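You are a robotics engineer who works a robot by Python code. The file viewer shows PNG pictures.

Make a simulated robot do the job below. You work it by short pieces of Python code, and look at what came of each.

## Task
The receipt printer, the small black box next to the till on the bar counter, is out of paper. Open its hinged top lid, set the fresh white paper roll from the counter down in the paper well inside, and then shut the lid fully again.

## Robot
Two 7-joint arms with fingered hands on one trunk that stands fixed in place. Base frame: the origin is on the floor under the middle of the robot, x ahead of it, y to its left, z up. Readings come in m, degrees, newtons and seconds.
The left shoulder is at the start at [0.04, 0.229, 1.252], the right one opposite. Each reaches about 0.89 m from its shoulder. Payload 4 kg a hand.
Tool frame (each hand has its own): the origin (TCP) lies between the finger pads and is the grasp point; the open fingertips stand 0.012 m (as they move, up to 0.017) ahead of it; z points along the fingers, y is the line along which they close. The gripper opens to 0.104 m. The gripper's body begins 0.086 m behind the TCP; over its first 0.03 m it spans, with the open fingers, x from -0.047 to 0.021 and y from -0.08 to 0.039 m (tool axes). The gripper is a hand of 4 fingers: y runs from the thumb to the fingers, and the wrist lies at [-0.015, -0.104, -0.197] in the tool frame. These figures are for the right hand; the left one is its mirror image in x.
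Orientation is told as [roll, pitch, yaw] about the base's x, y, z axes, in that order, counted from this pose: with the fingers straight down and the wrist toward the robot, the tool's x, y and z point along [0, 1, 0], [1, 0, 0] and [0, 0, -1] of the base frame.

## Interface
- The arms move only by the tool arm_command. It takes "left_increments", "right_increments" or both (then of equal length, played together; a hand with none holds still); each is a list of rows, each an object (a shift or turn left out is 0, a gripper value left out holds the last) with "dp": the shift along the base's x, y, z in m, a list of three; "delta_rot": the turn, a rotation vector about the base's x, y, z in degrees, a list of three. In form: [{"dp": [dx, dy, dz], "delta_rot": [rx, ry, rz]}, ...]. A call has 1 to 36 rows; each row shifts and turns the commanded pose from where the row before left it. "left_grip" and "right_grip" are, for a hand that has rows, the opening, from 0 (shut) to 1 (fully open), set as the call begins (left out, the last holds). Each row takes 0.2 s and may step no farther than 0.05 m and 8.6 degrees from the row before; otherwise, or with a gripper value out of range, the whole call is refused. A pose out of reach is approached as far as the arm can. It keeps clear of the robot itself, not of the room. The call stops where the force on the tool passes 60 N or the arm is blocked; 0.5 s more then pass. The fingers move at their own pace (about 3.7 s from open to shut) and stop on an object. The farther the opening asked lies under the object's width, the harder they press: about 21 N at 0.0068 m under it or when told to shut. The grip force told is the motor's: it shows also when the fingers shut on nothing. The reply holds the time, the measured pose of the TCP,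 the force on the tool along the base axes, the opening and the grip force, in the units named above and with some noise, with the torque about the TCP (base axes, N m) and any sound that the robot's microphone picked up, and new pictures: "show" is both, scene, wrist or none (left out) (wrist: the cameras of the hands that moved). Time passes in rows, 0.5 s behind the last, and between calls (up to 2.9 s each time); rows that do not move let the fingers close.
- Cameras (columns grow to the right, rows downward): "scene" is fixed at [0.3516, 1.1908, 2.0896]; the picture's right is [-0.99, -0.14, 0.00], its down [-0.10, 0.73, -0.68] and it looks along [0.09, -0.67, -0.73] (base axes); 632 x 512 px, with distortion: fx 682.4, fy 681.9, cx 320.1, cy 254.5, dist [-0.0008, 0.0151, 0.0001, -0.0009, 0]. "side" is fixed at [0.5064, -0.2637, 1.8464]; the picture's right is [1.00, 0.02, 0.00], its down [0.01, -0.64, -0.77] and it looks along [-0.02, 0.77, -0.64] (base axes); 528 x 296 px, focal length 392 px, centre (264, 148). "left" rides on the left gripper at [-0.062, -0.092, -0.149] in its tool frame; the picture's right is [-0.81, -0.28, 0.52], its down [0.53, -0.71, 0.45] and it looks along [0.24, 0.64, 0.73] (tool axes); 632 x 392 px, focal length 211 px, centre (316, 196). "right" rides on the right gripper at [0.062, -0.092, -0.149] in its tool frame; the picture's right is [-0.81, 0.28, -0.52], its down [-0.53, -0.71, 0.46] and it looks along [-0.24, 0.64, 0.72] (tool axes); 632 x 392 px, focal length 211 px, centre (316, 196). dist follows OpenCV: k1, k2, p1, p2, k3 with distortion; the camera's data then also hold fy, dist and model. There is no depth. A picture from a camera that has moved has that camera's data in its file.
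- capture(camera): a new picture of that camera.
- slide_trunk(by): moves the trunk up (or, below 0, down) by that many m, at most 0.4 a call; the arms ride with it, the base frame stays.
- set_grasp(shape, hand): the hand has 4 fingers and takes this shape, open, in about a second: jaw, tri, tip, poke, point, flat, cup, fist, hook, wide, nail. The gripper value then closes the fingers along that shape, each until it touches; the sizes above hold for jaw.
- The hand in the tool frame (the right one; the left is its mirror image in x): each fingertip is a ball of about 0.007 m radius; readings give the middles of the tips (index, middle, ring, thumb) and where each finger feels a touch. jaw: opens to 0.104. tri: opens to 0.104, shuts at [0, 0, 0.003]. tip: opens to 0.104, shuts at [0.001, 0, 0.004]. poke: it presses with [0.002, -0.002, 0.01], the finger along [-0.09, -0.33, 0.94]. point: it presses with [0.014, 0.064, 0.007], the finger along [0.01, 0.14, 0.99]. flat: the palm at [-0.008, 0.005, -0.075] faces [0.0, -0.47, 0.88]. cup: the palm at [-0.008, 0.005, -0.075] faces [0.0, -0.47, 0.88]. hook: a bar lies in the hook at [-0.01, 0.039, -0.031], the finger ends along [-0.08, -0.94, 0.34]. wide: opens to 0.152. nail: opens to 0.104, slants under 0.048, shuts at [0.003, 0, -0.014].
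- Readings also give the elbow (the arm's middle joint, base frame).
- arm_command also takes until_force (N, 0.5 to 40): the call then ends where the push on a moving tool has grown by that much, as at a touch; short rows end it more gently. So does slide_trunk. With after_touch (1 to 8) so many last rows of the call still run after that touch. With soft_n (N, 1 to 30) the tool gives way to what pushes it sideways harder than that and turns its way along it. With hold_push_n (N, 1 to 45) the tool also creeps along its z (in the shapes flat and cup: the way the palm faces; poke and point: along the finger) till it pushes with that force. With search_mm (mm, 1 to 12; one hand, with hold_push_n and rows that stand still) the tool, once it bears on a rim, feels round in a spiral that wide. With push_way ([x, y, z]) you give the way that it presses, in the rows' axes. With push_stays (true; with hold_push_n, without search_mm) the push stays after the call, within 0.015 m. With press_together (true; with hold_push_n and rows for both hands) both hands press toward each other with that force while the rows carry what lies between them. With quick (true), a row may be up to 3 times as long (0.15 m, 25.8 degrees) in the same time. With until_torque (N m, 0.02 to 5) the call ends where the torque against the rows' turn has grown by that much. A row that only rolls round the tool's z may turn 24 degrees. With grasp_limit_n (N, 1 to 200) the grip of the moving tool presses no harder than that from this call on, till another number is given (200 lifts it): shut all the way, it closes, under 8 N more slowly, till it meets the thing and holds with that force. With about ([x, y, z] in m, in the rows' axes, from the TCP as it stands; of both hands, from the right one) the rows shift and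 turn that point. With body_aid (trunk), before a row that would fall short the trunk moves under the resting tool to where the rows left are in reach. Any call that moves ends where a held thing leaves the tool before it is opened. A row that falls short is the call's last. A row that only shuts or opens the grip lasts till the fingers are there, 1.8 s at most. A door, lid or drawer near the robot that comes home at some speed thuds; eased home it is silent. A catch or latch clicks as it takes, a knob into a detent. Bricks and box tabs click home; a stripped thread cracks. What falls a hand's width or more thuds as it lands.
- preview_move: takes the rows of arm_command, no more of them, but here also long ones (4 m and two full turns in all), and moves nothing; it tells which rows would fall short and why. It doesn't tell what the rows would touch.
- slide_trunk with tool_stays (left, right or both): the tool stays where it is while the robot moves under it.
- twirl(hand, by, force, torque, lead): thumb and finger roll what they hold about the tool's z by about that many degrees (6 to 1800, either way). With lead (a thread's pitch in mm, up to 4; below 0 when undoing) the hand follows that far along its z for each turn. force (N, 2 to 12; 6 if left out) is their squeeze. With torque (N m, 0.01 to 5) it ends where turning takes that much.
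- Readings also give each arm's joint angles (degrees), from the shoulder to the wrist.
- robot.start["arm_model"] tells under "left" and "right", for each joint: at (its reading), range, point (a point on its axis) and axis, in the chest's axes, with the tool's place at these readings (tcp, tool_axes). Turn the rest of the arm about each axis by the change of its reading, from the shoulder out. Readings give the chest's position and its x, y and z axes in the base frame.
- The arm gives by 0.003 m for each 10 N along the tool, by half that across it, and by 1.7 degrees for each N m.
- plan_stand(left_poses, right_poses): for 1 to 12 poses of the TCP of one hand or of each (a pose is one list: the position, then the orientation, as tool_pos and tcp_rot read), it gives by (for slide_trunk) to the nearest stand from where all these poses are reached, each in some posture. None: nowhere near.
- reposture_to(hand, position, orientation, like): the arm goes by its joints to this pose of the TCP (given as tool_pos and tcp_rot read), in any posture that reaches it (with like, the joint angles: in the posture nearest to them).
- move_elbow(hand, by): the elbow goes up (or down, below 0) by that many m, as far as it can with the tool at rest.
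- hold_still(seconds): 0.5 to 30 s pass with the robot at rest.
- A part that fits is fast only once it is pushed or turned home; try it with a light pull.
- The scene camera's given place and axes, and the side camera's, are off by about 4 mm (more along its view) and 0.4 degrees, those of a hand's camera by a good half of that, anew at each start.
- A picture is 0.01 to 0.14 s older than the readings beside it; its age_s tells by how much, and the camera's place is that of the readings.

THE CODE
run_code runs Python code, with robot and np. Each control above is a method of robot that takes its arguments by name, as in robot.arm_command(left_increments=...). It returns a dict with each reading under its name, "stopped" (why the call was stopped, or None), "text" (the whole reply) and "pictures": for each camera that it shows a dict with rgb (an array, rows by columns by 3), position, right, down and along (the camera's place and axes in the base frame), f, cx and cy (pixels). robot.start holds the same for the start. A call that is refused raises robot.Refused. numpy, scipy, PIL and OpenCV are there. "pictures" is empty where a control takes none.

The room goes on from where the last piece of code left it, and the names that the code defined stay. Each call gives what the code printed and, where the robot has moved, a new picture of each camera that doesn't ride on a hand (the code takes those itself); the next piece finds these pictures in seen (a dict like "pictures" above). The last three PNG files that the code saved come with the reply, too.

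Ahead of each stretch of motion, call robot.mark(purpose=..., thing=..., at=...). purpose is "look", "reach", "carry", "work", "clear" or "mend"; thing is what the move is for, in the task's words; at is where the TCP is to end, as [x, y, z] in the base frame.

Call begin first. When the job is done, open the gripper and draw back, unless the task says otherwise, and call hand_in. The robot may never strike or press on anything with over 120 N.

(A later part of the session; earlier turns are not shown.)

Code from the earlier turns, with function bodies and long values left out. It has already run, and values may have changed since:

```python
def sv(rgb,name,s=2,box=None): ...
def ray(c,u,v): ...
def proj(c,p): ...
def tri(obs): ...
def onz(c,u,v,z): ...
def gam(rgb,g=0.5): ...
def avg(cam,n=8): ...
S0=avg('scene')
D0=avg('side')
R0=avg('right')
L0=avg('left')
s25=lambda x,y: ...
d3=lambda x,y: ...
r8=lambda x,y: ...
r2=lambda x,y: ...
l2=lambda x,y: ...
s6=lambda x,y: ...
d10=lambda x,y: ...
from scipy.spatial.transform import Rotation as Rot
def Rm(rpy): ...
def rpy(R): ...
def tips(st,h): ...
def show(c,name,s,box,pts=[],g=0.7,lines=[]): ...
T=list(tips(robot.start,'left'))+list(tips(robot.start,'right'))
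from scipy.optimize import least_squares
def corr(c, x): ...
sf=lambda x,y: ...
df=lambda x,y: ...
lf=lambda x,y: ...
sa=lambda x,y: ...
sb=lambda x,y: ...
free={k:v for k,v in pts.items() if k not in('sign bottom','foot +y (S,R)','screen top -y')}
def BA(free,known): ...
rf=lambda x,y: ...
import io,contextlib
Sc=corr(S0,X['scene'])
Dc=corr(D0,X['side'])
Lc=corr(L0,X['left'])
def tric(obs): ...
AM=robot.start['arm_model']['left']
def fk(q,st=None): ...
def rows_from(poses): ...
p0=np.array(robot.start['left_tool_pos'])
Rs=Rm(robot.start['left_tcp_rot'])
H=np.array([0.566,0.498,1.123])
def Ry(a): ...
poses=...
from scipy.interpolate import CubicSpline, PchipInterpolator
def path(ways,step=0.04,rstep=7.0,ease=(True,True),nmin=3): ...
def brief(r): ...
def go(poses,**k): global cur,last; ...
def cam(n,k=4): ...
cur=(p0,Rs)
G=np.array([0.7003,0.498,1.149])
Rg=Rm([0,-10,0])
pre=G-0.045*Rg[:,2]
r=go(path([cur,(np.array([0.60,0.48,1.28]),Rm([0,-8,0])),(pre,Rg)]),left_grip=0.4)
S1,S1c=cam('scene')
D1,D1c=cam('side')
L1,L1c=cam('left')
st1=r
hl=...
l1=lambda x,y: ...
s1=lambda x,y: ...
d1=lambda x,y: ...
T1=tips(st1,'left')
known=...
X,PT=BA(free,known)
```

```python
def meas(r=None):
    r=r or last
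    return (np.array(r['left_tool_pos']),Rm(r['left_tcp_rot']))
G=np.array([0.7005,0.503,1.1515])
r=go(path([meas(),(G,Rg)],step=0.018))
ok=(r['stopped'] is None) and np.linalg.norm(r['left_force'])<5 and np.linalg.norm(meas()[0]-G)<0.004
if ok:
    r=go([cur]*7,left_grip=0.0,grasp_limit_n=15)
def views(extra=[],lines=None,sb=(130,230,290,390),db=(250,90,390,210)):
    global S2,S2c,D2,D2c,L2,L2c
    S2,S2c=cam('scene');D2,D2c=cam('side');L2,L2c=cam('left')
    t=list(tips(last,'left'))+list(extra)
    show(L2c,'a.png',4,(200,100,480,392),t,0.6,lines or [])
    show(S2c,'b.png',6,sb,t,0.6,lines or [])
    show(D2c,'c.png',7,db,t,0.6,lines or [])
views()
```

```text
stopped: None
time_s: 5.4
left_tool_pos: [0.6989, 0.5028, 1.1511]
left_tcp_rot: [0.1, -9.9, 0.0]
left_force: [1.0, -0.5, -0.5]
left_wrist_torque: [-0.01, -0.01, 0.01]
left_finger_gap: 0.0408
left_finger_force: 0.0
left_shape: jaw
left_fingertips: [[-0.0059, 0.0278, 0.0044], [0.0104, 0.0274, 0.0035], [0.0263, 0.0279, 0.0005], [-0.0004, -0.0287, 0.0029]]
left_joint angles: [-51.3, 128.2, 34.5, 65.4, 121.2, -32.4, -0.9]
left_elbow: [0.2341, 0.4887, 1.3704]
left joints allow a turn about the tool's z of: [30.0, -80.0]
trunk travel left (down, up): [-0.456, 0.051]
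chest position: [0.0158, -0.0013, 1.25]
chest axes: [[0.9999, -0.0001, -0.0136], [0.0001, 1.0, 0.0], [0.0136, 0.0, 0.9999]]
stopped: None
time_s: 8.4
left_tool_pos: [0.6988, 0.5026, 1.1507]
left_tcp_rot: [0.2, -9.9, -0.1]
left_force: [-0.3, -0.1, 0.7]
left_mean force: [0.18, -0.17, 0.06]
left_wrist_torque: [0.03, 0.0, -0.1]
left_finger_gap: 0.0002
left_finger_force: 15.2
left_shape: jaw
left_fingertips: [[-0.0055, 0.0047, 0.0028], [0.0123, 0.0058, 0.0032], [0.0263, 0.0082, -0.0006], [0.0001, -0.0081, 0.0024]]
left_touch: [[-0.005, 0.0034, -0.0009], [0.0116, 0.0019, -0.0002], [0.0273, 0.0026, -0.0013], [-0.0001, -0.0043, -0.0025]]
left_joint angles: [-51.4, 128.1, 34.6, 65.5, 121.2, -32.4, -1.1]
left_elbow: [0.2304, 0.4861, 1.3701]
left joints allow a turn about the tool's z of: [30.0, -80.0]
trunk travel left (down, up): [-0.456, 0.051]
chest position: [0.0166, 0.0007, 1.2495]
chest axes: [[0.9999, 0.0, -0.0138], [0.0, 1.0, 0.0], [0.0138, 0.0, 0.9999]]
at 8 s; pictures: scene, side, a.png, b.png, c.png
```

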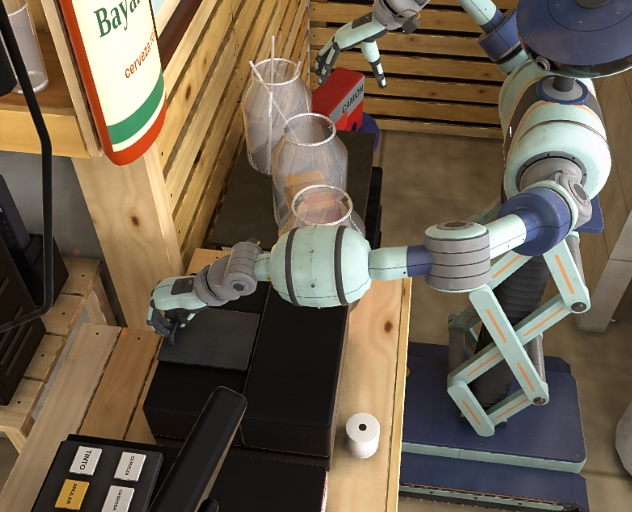

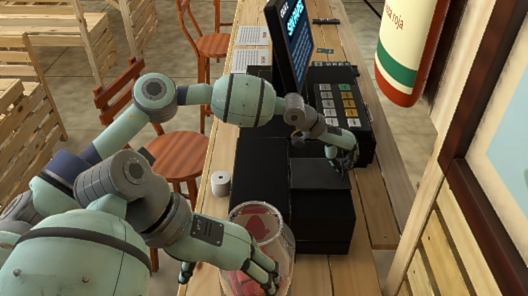

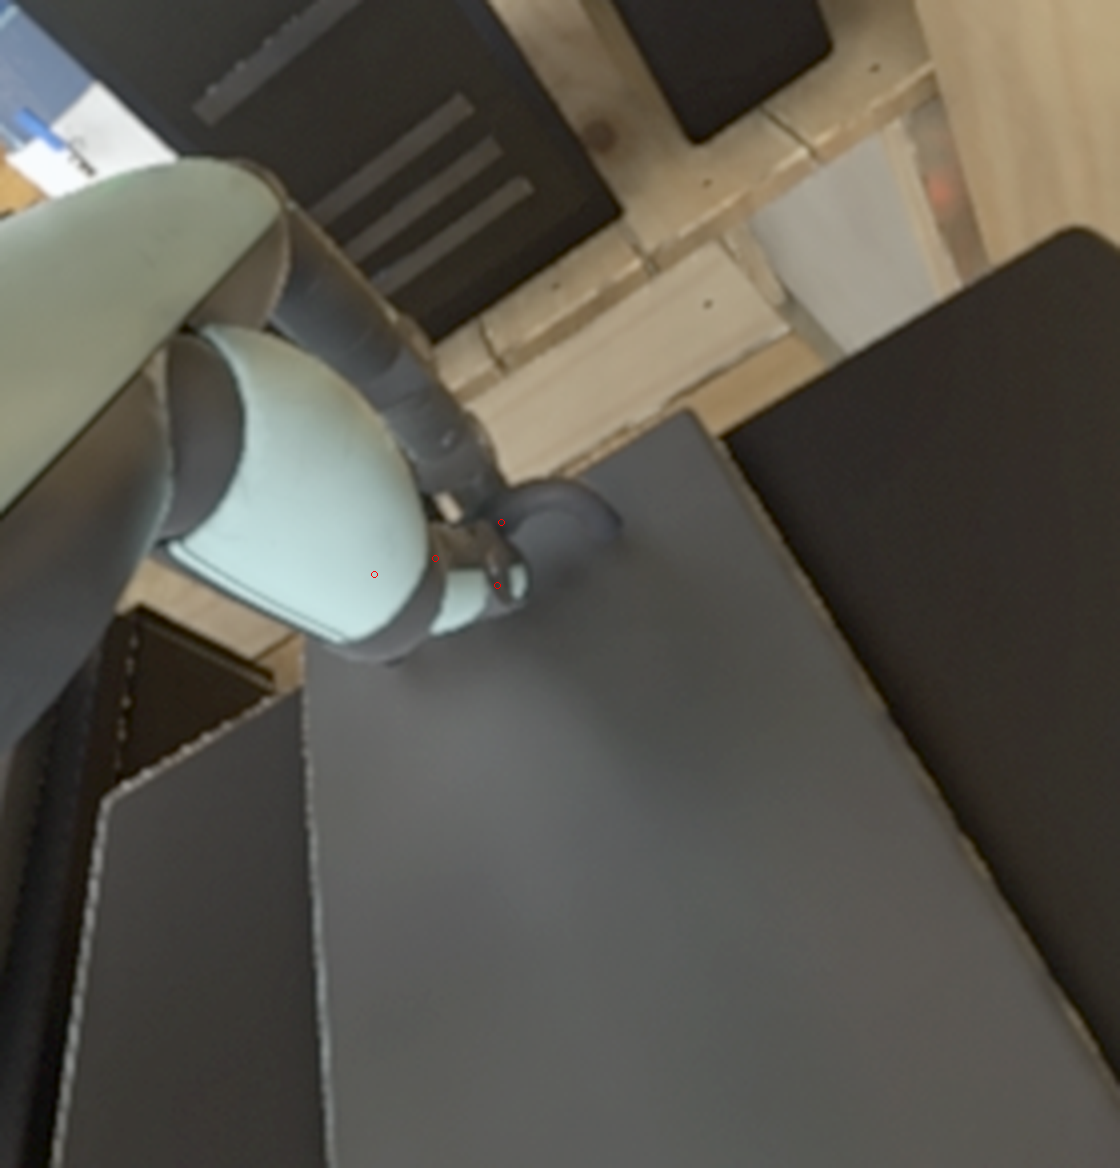

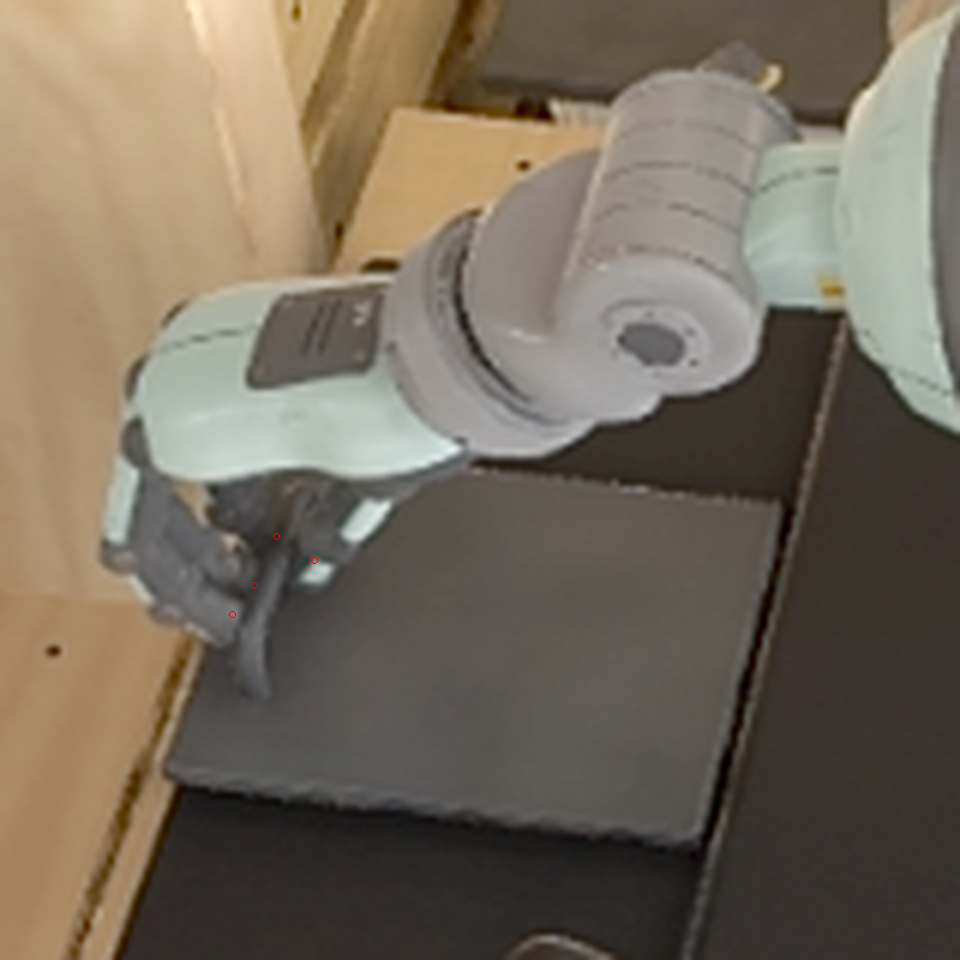

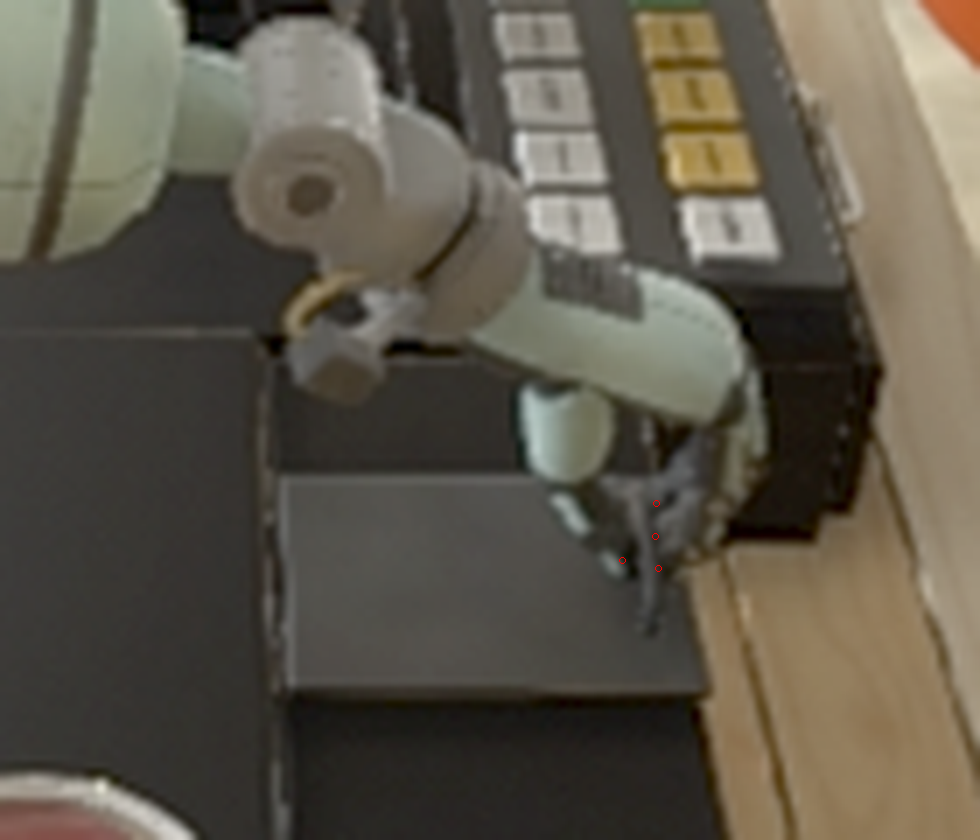

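```python
pg,Rg0=meas()
bar_t=np.array([0,-0.001,-0.004])
bar0=pg+Rg0@bar_t
H=np.array([0.564,bar0[1],1.125])
def lidpose(t,H=H,k=0.7):
    R=Ry(k*t)@Rg0
    return (H+Ry(t)@(bar0-H)-R@bar_t,R)
robot.mark(purpose='work',thing='printer lid',at=lidpose(100)[0].tolist())
ts=[0,1.5,4,8,13,19,25,31,37,42,45]
r=go([lidpose(t) for t in ts])
print(lidpose(45)[0])
def lidlines(t,H=H):
    f=lambda p:H+Ry(t)@(p-H)
    return [[f(PT[k]) for k in('foot -y','bar -y','bar +y','foot +y')],[f(PT[k]) for k in('lid far -y','lid far +y','lid near +y','lid near -y','lid far -y')]]
views(lines=lidlines(45))
```

```text
stopped: None
time_s: 10.8
left_tool_pos: [0.6448, 0.5025, 1.2391]
left_tcp_rot: [0.3, -41.9, -0.4]
left_force: [2.2, -2.2, 2.1]
left_wrist_torque: [0.02, 0.01, -0.04]
left_finger_gap: 0.0001
left_finger_force: 15.2
left_shape: jaw
left_fingertips: [[-0.0066, 0.0047, 0.0022], [0.0111, 0.0034, 0.0022], [0.0279, 0.0073, -0.0002], [0.0001, -0.0019, 0.0008]]
left_touch: [-, -, [0.0323, 0.0064, -0.0035], -]
left_joint angles: [-18.0, 136.5, -13.9, 97.6, 123.5, 23.2, 12.1]
left_elbow: [0.1451, 0.471, 1.4758]
left joints allow a turn about the tool's z of: [0.0, -20.0]
trunk travel left (down, up): [-0.456, 0.051]
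chest position: [0.0169, -0.0011, 1.2505]
chest axes: [[0.9999, 0.0, -0.0136], [0.0, 1.0, 0.0007], [0.0136, -0.0007, 0.9999]]
[0.64069311 0.5026     1.23763338]
at 11 s; pictures: scene, side, a.png, b.png, c.png
```

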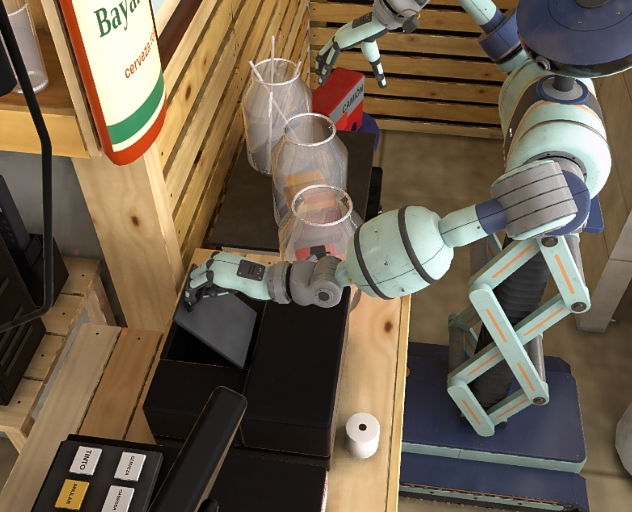

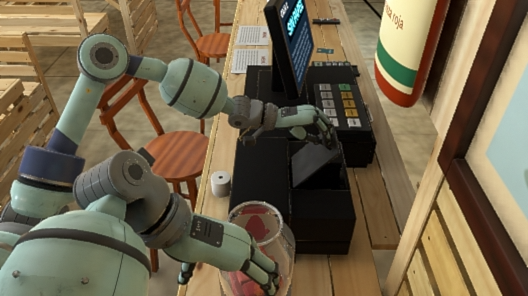

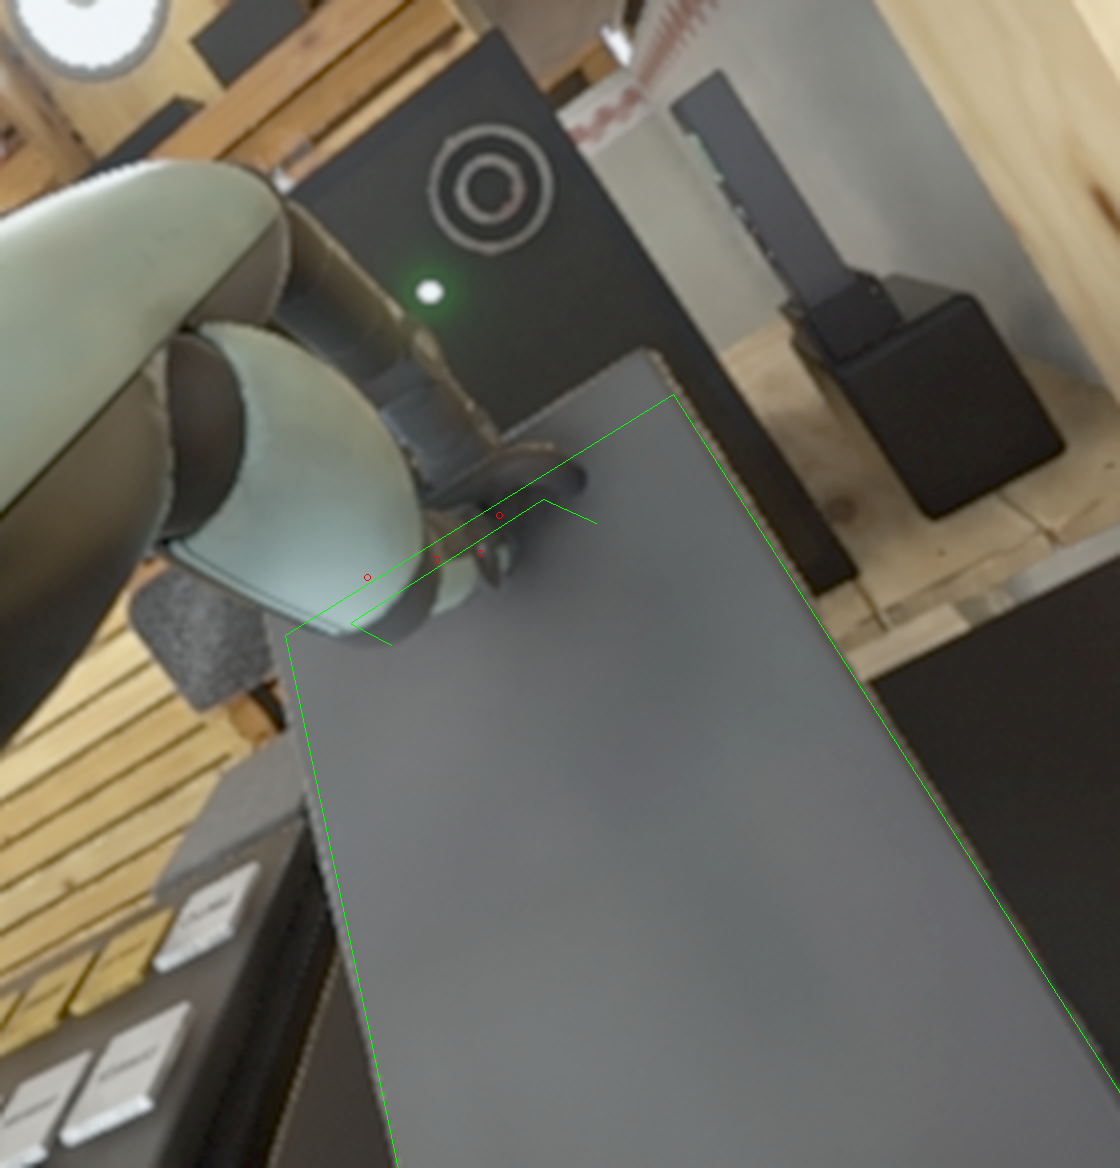

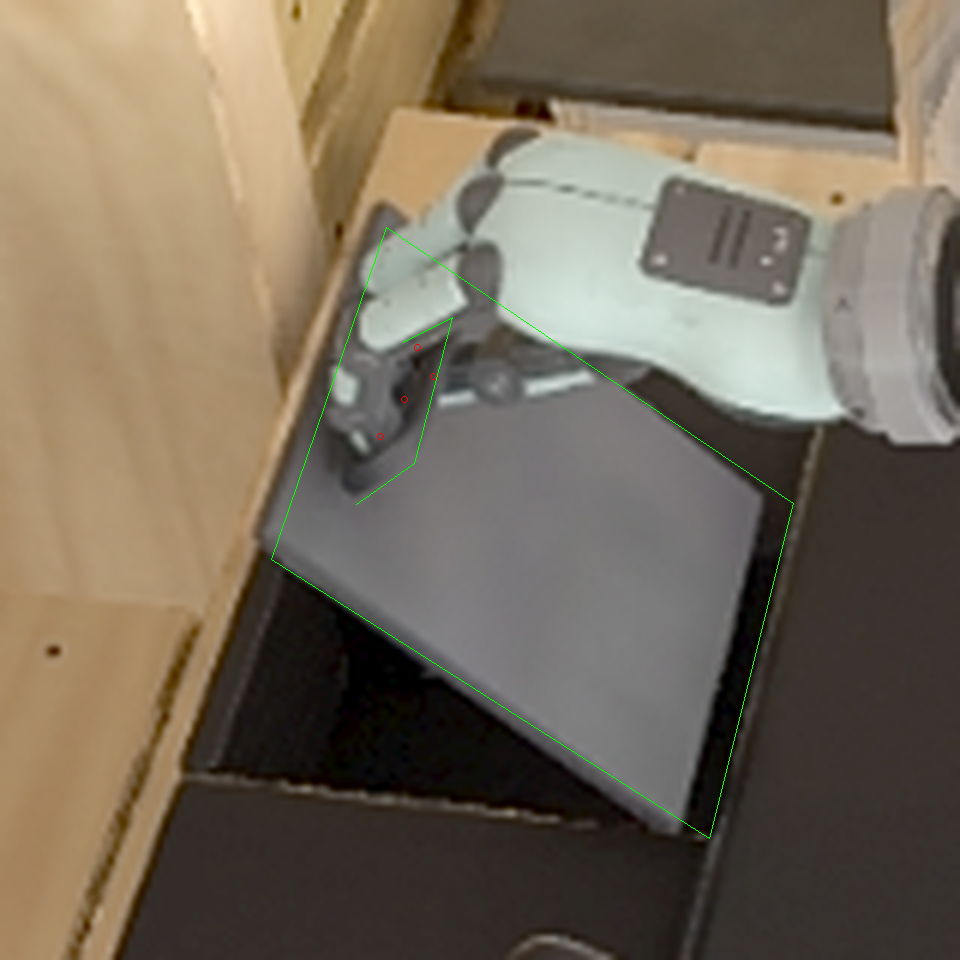

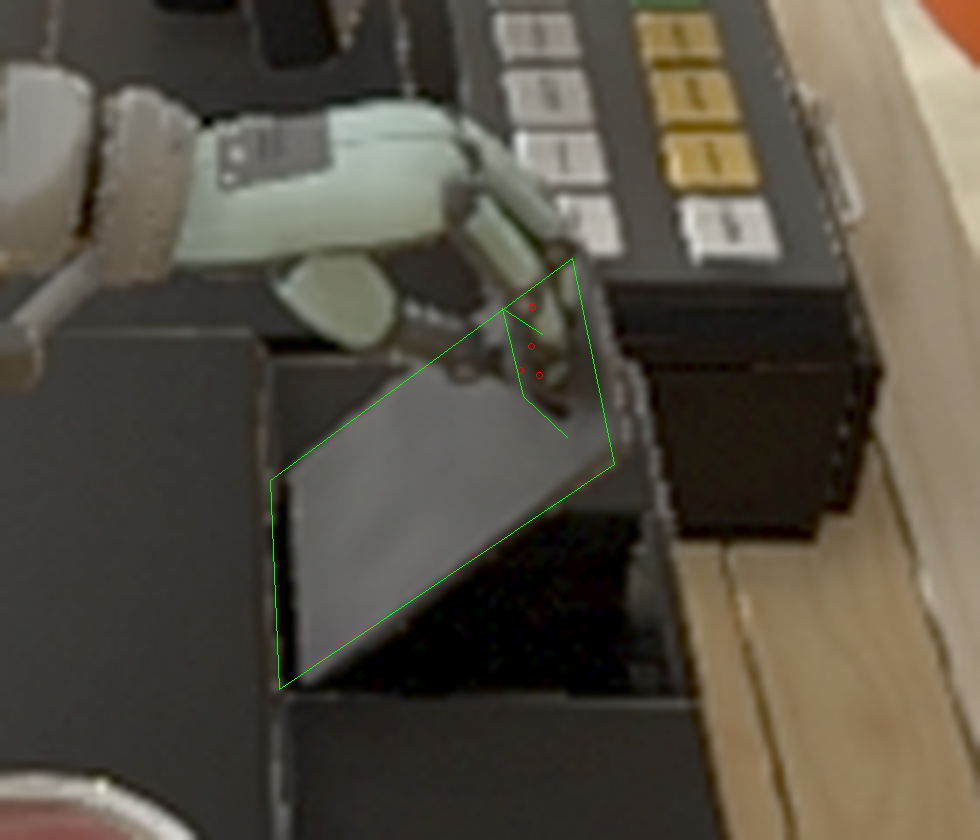

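```python
la=lambda x,y:(L2c,200+x/4-.5,100+y/4-.5)
sb_=lambda x,y:(S2c,130+x/6-.5,230+y/6-.5)
dc_=lambda x,y:(D2c,250+x/7-.5,90+y/7-.5)
obs45=[('lid far -y',la(645,347)),('foot -y',la(570,482)),('lid far -y',sb_(379,200)),('lid far +y',sb_(262,533)),('lid near -y',sb_(765,494)),('lid near +y',sb_(682,826)),
('lid near +y',dc_(290,474)),('lid near -y',dc_(299,682)),('lid far -y',dc_(622,437)),('foot -y',dc_(567,410))]
def resid(x):
    Hh=np.array([x[0],0,x[1]]);r=[]
    for k,(c,u,v) in obs45: r+=list(proj(c,Hh+Ry(x[2])@(PT[k]-Hh))-[u,v])
    return np.array(r)
o=least_squares(resid,[.56,1.13,45]);print(o.x,o.fun.round(1))
H2=np.array([o.x[0],0.5095,o.x[1]]);t45=o.x[2]
barc=np.array([0.7005,0.5095,1.1525])
p,R=meas();print('bar in tool',R.T@(H2+Ry(t45)@(barc-H2)-p), 'at start',Rg0.T@(barc-pg))
show(L2c,'a.png',10,(280,170,380,270),tips(last,'left'),0.5,lidlines(t45,H2))
show(S2c,'b.png',14,(165,255,240,325),tips(last,'left'),0.5)
show(L2c,'c.png',10,(280,170,380,270),[],0.5)
```

```text
[ 0.56254885  1.13637681 48.9911268 ] [-0.2  1.  -0.3 -0.   0.3 -0.3  0.3 -0.4  0.2 -0.7 -0.3 -0.   0.1 -0.3
  0.4 -0.2 -0.4 -0.   1.   0.3]
bar in tool [ 0.00703292  0.00504693 -0.01149747] at start [ 0.00690809  0.00197229 -0.00145888]
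at 11 s; pictures: a.png, b.png, c.png
```

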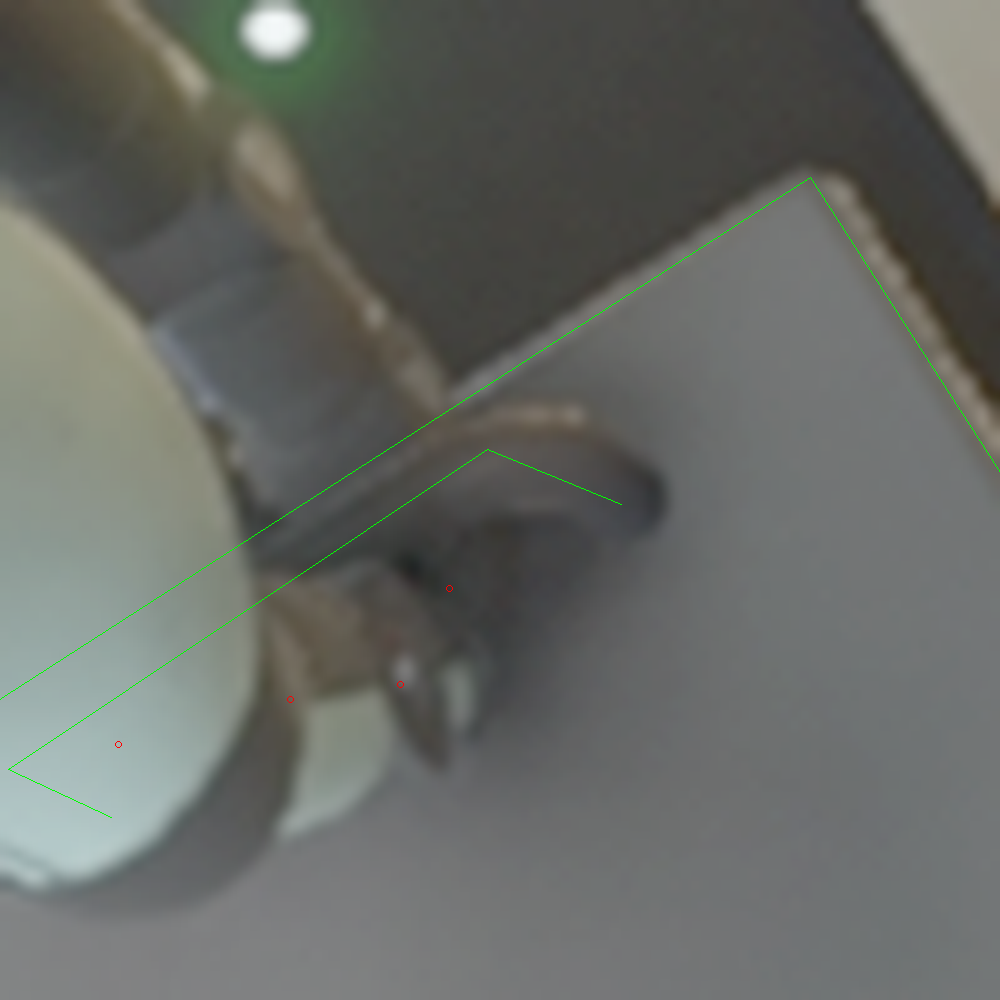

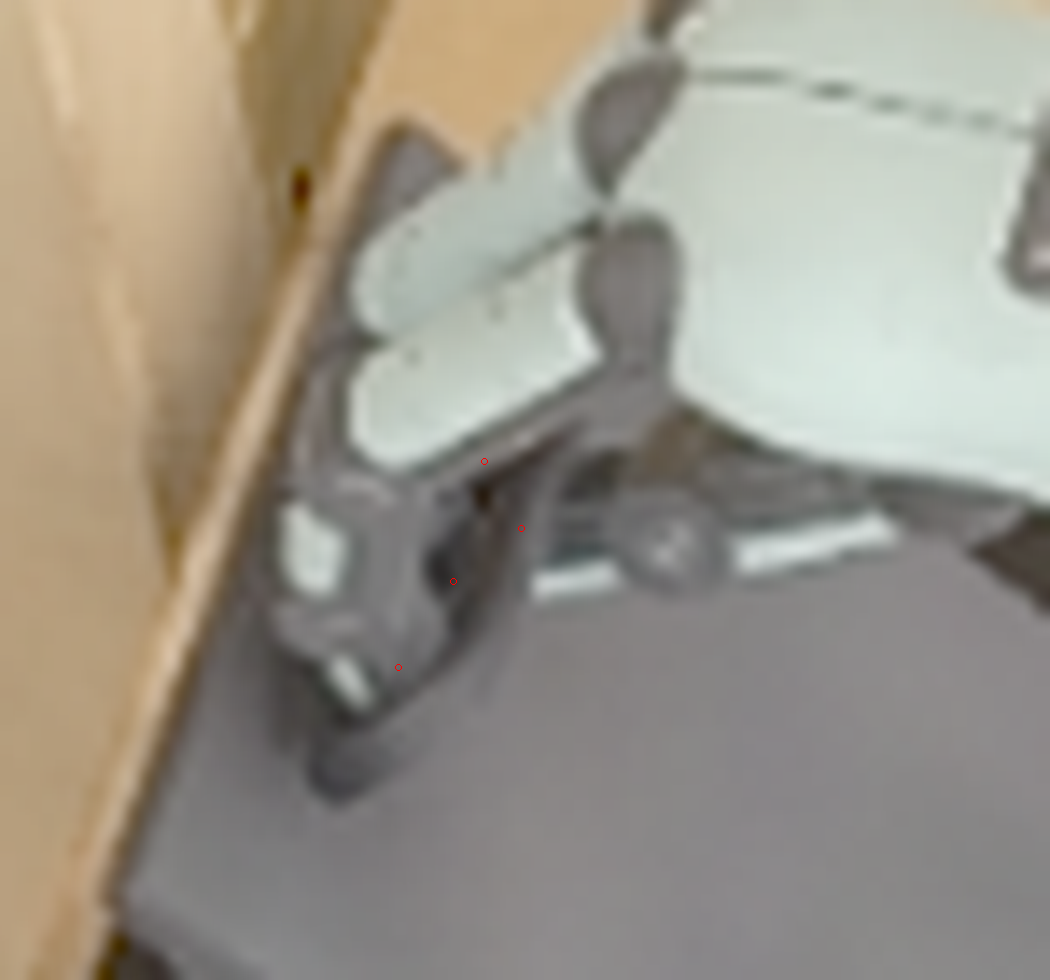

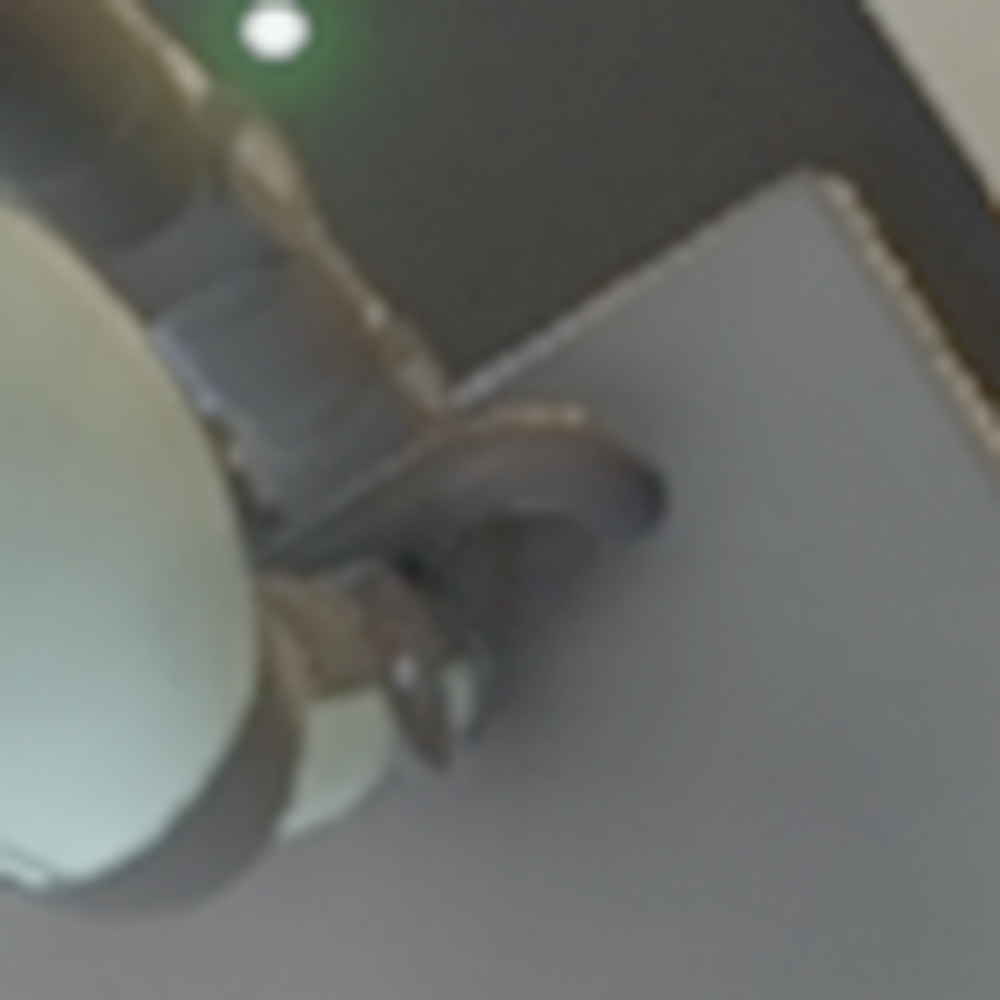

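```python
p49,R49=meas()
bt=R49.T@(H2+Ry(t45)@(barc-H2)-p49)
def lidpose2(t,k=0.85):
    R=Ry(k*(t-t45))@R49
    return (H2+Ry(t)@(barc-H2)-R@bt,R)
pv=robot.preview_move(left_increments=rows_from([lidpose2(t) for t in np.linspace(t45,115,12)]));print(pv['text'])
if 'every row is in reach' in pv['text']:
    r=go([lidpose2(t) for t in [t45,51,55,60,66,72,78,83,87,89]])
    print(lidpose2(89)[0])
    views(lines=lidlines(89,H2),sb=(150,220,330,390),db=(220,80,370,210))
```

```text
every row is in reach
left fingertips at the last pose, as now bent (base frame): [[0.502, 0.497, 1.256], [0.501, 0.515, 1.254], [0.498, 0.532, 1.258], [0.501, 0.505, 1.248]]
stopped: None
time_s: 13.0
left_tool_pos: [0.5571, 0.5017, 1.2663]
left_tcp_rot: [0.5, -75.7, -0.2]
left_force: [0.4, -2.9, -0.9]
left_wrist_torque: [0.05, -0.05, 0.04]
left_finger_gap: 0.0
left_finger_force: 14.3
left_shape: jaw
left_fingertips: [[-0.0066, 0.0047, 0.0022], [0.0108, 0.0024, 0.0018], [0.0273, 0.0068, 0.0005], [0.0001, -0.0019, 0.0008]]
left_touch: [-, -, [0.0311, 0.0056, -0.0027], -]
left_joint angles: [-3.1, 121.2, -29.9, 115.2, 120.9, 64.5, -8.7]
left_elbow: [0.0746, 0.5332, 1.4152]
left joints allow a turn about the tool's z of: [270.0, -40.0]
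trunk travel left (down, up): [-0.456, 0.051]
chest position: [0.0167, -0.0007, 1.2503]
chest axes: [[0.9999, 0.0, -0.0135], [0.0, 1.0, 0.0003], [0.0135, -0.0003, 0.9999]]
[0.55875341 0.5025     1.26685761]
at 13 s; pictures: scene, side, a.png, b.png, c.png
```

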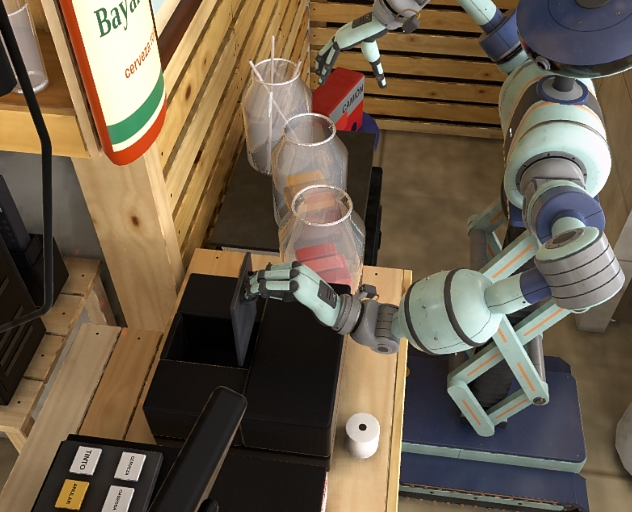

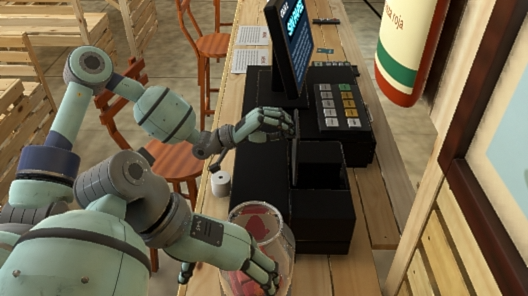

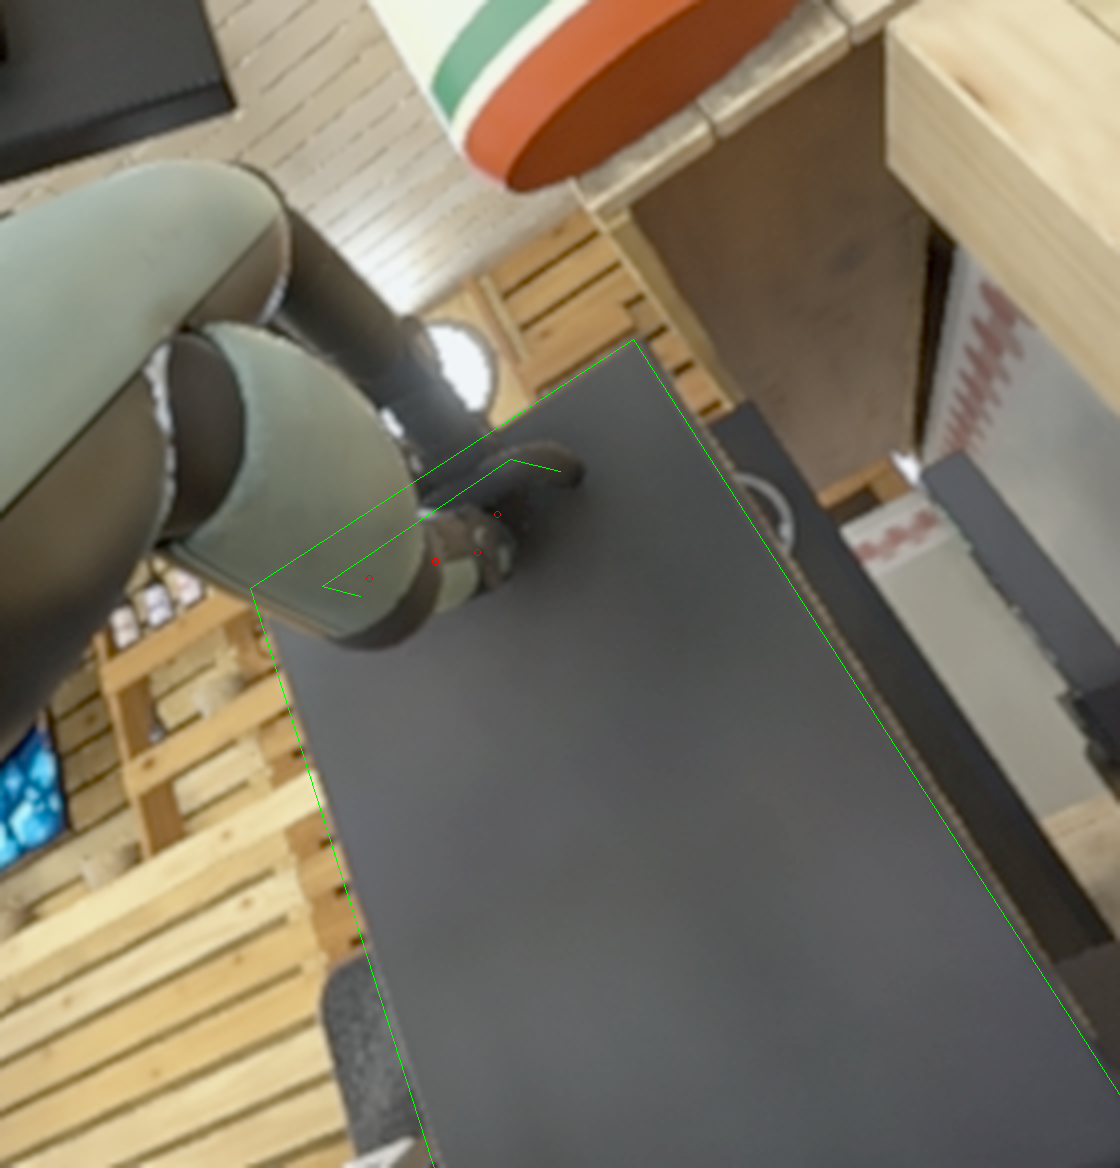

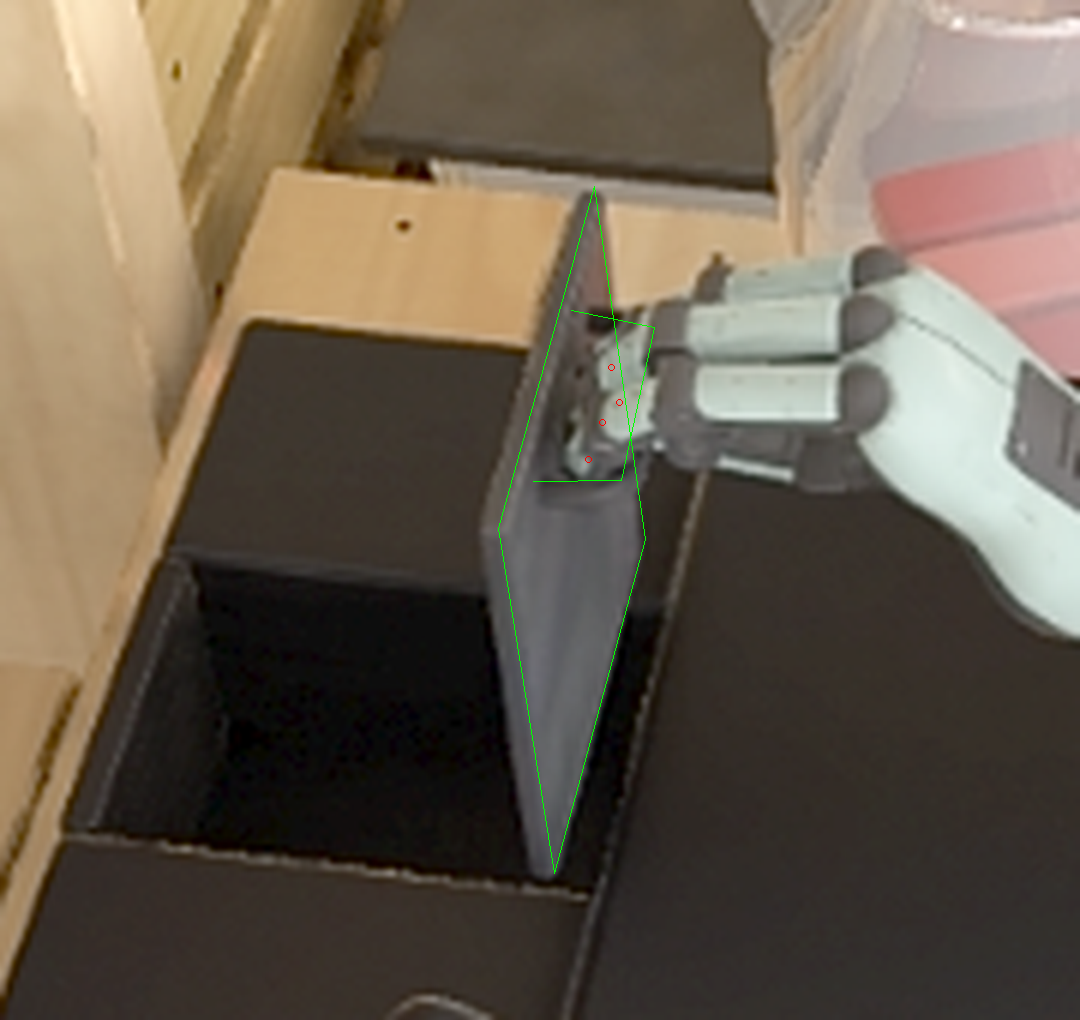

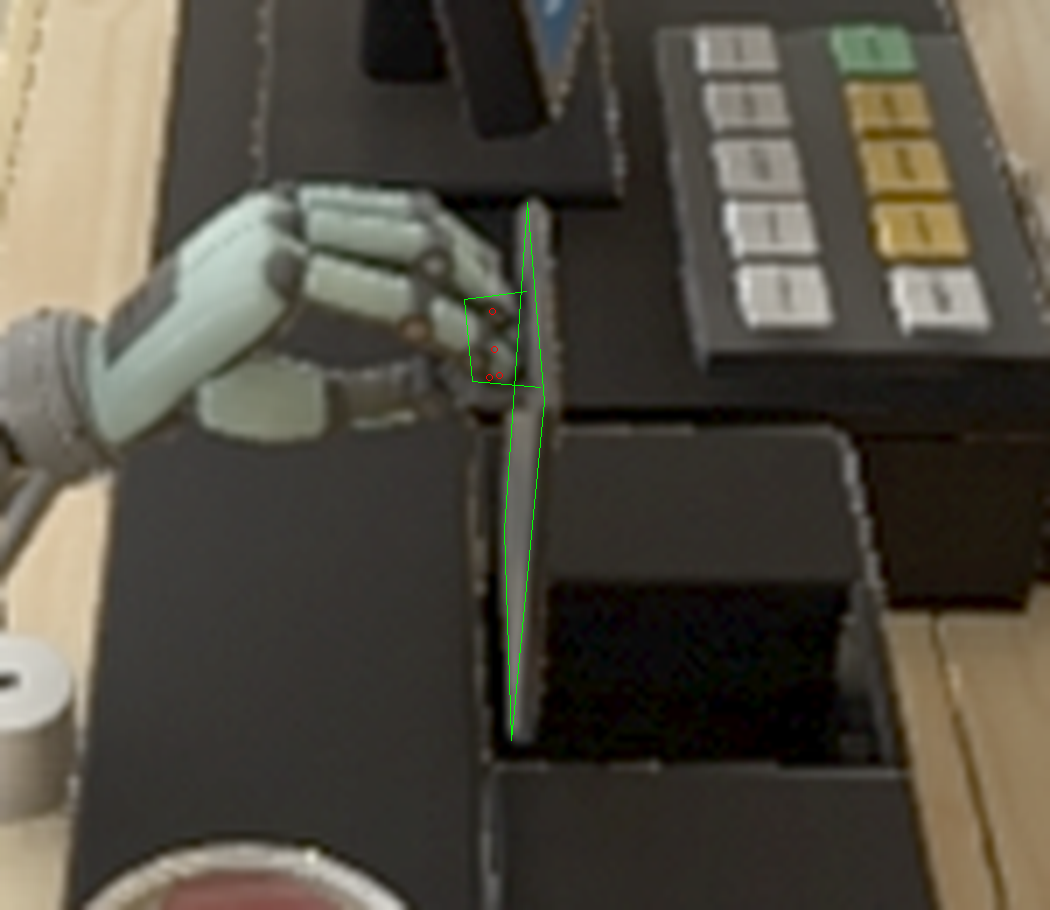

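```python
p89,R89=lidpose2(89)
def lidpose3(t,k=0.7):
    R=Ry(k*(t-89))@R89
    return (H2+Ry(t)@(barc-H2)-R@bt+[0,-0.002*min(1,(t-89)/9),0],R)
r=go([lidpose3(t) for t in np.arange(89,120,2.)],until_force=4)
p,R=meas(); b=p+R@bt-H2; b0=barc-H2
tnow=np.degrees(np.arctan2(b[2],b[0])-np.arctan2(b0[2],b0[0]));print(tnow)
views(lines=lidlines(tnow,H2),sb=(150,220,330,390),db=(220,80,370,210))
```

```text
stopped: stopped in row 7 (left hand): the force on the tool changed by as much as was asked; the commanded pose now lies on the row's line, as far along as the tool got
time_s: 14.8
left_tool_pos: [0.534, 0.5006, 1.2635]
left_tcp_rot: [1.8, -83.4, -1.0]
left_force: [0.9, 0.1, 0.5]
left_wrist_torque: [-0.02, -0.02, -0.07]
left_finger_gap: 0.0
left_finger_force: 12.8
left_shape: jaw
left_fingertips: [[-0.0068, 0.005, 0.0033], [0.0114, 0.0032, 0.0027], [0.0264, 0.0077, -0.0002], [0.0001, -0.0019, 0.0008]]
left_touch: [-, -, [0.031, 0.006, -0.005], -]
left_joint angles: [-1.9, 116.9, -33.3, 116.6, 115.9, 73.9, -11.1]
left_elbow: [0.0676, 0.5459, 1.3907]
left joints allow a turn about the tool's z of: [170.0, -60.0]
trunk travel left (down, up): [-0.456, 0.051]
chest position: [0.0172, 0.0002, 1.2507]
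chest axes: [[0.9999, 0.0, -0.0136], [0.0, 1.0, -0.0001], [0.0136, 0.0001, 0.9999]]
stopped in row 7 (left hand): the force on the tool changed by as much as was asked; the commanded pose now lies on the row's line, as far along as the tool got
99.81257067591291
at 15 s; pictures: scene, side, a.png, b.png, c.png
```

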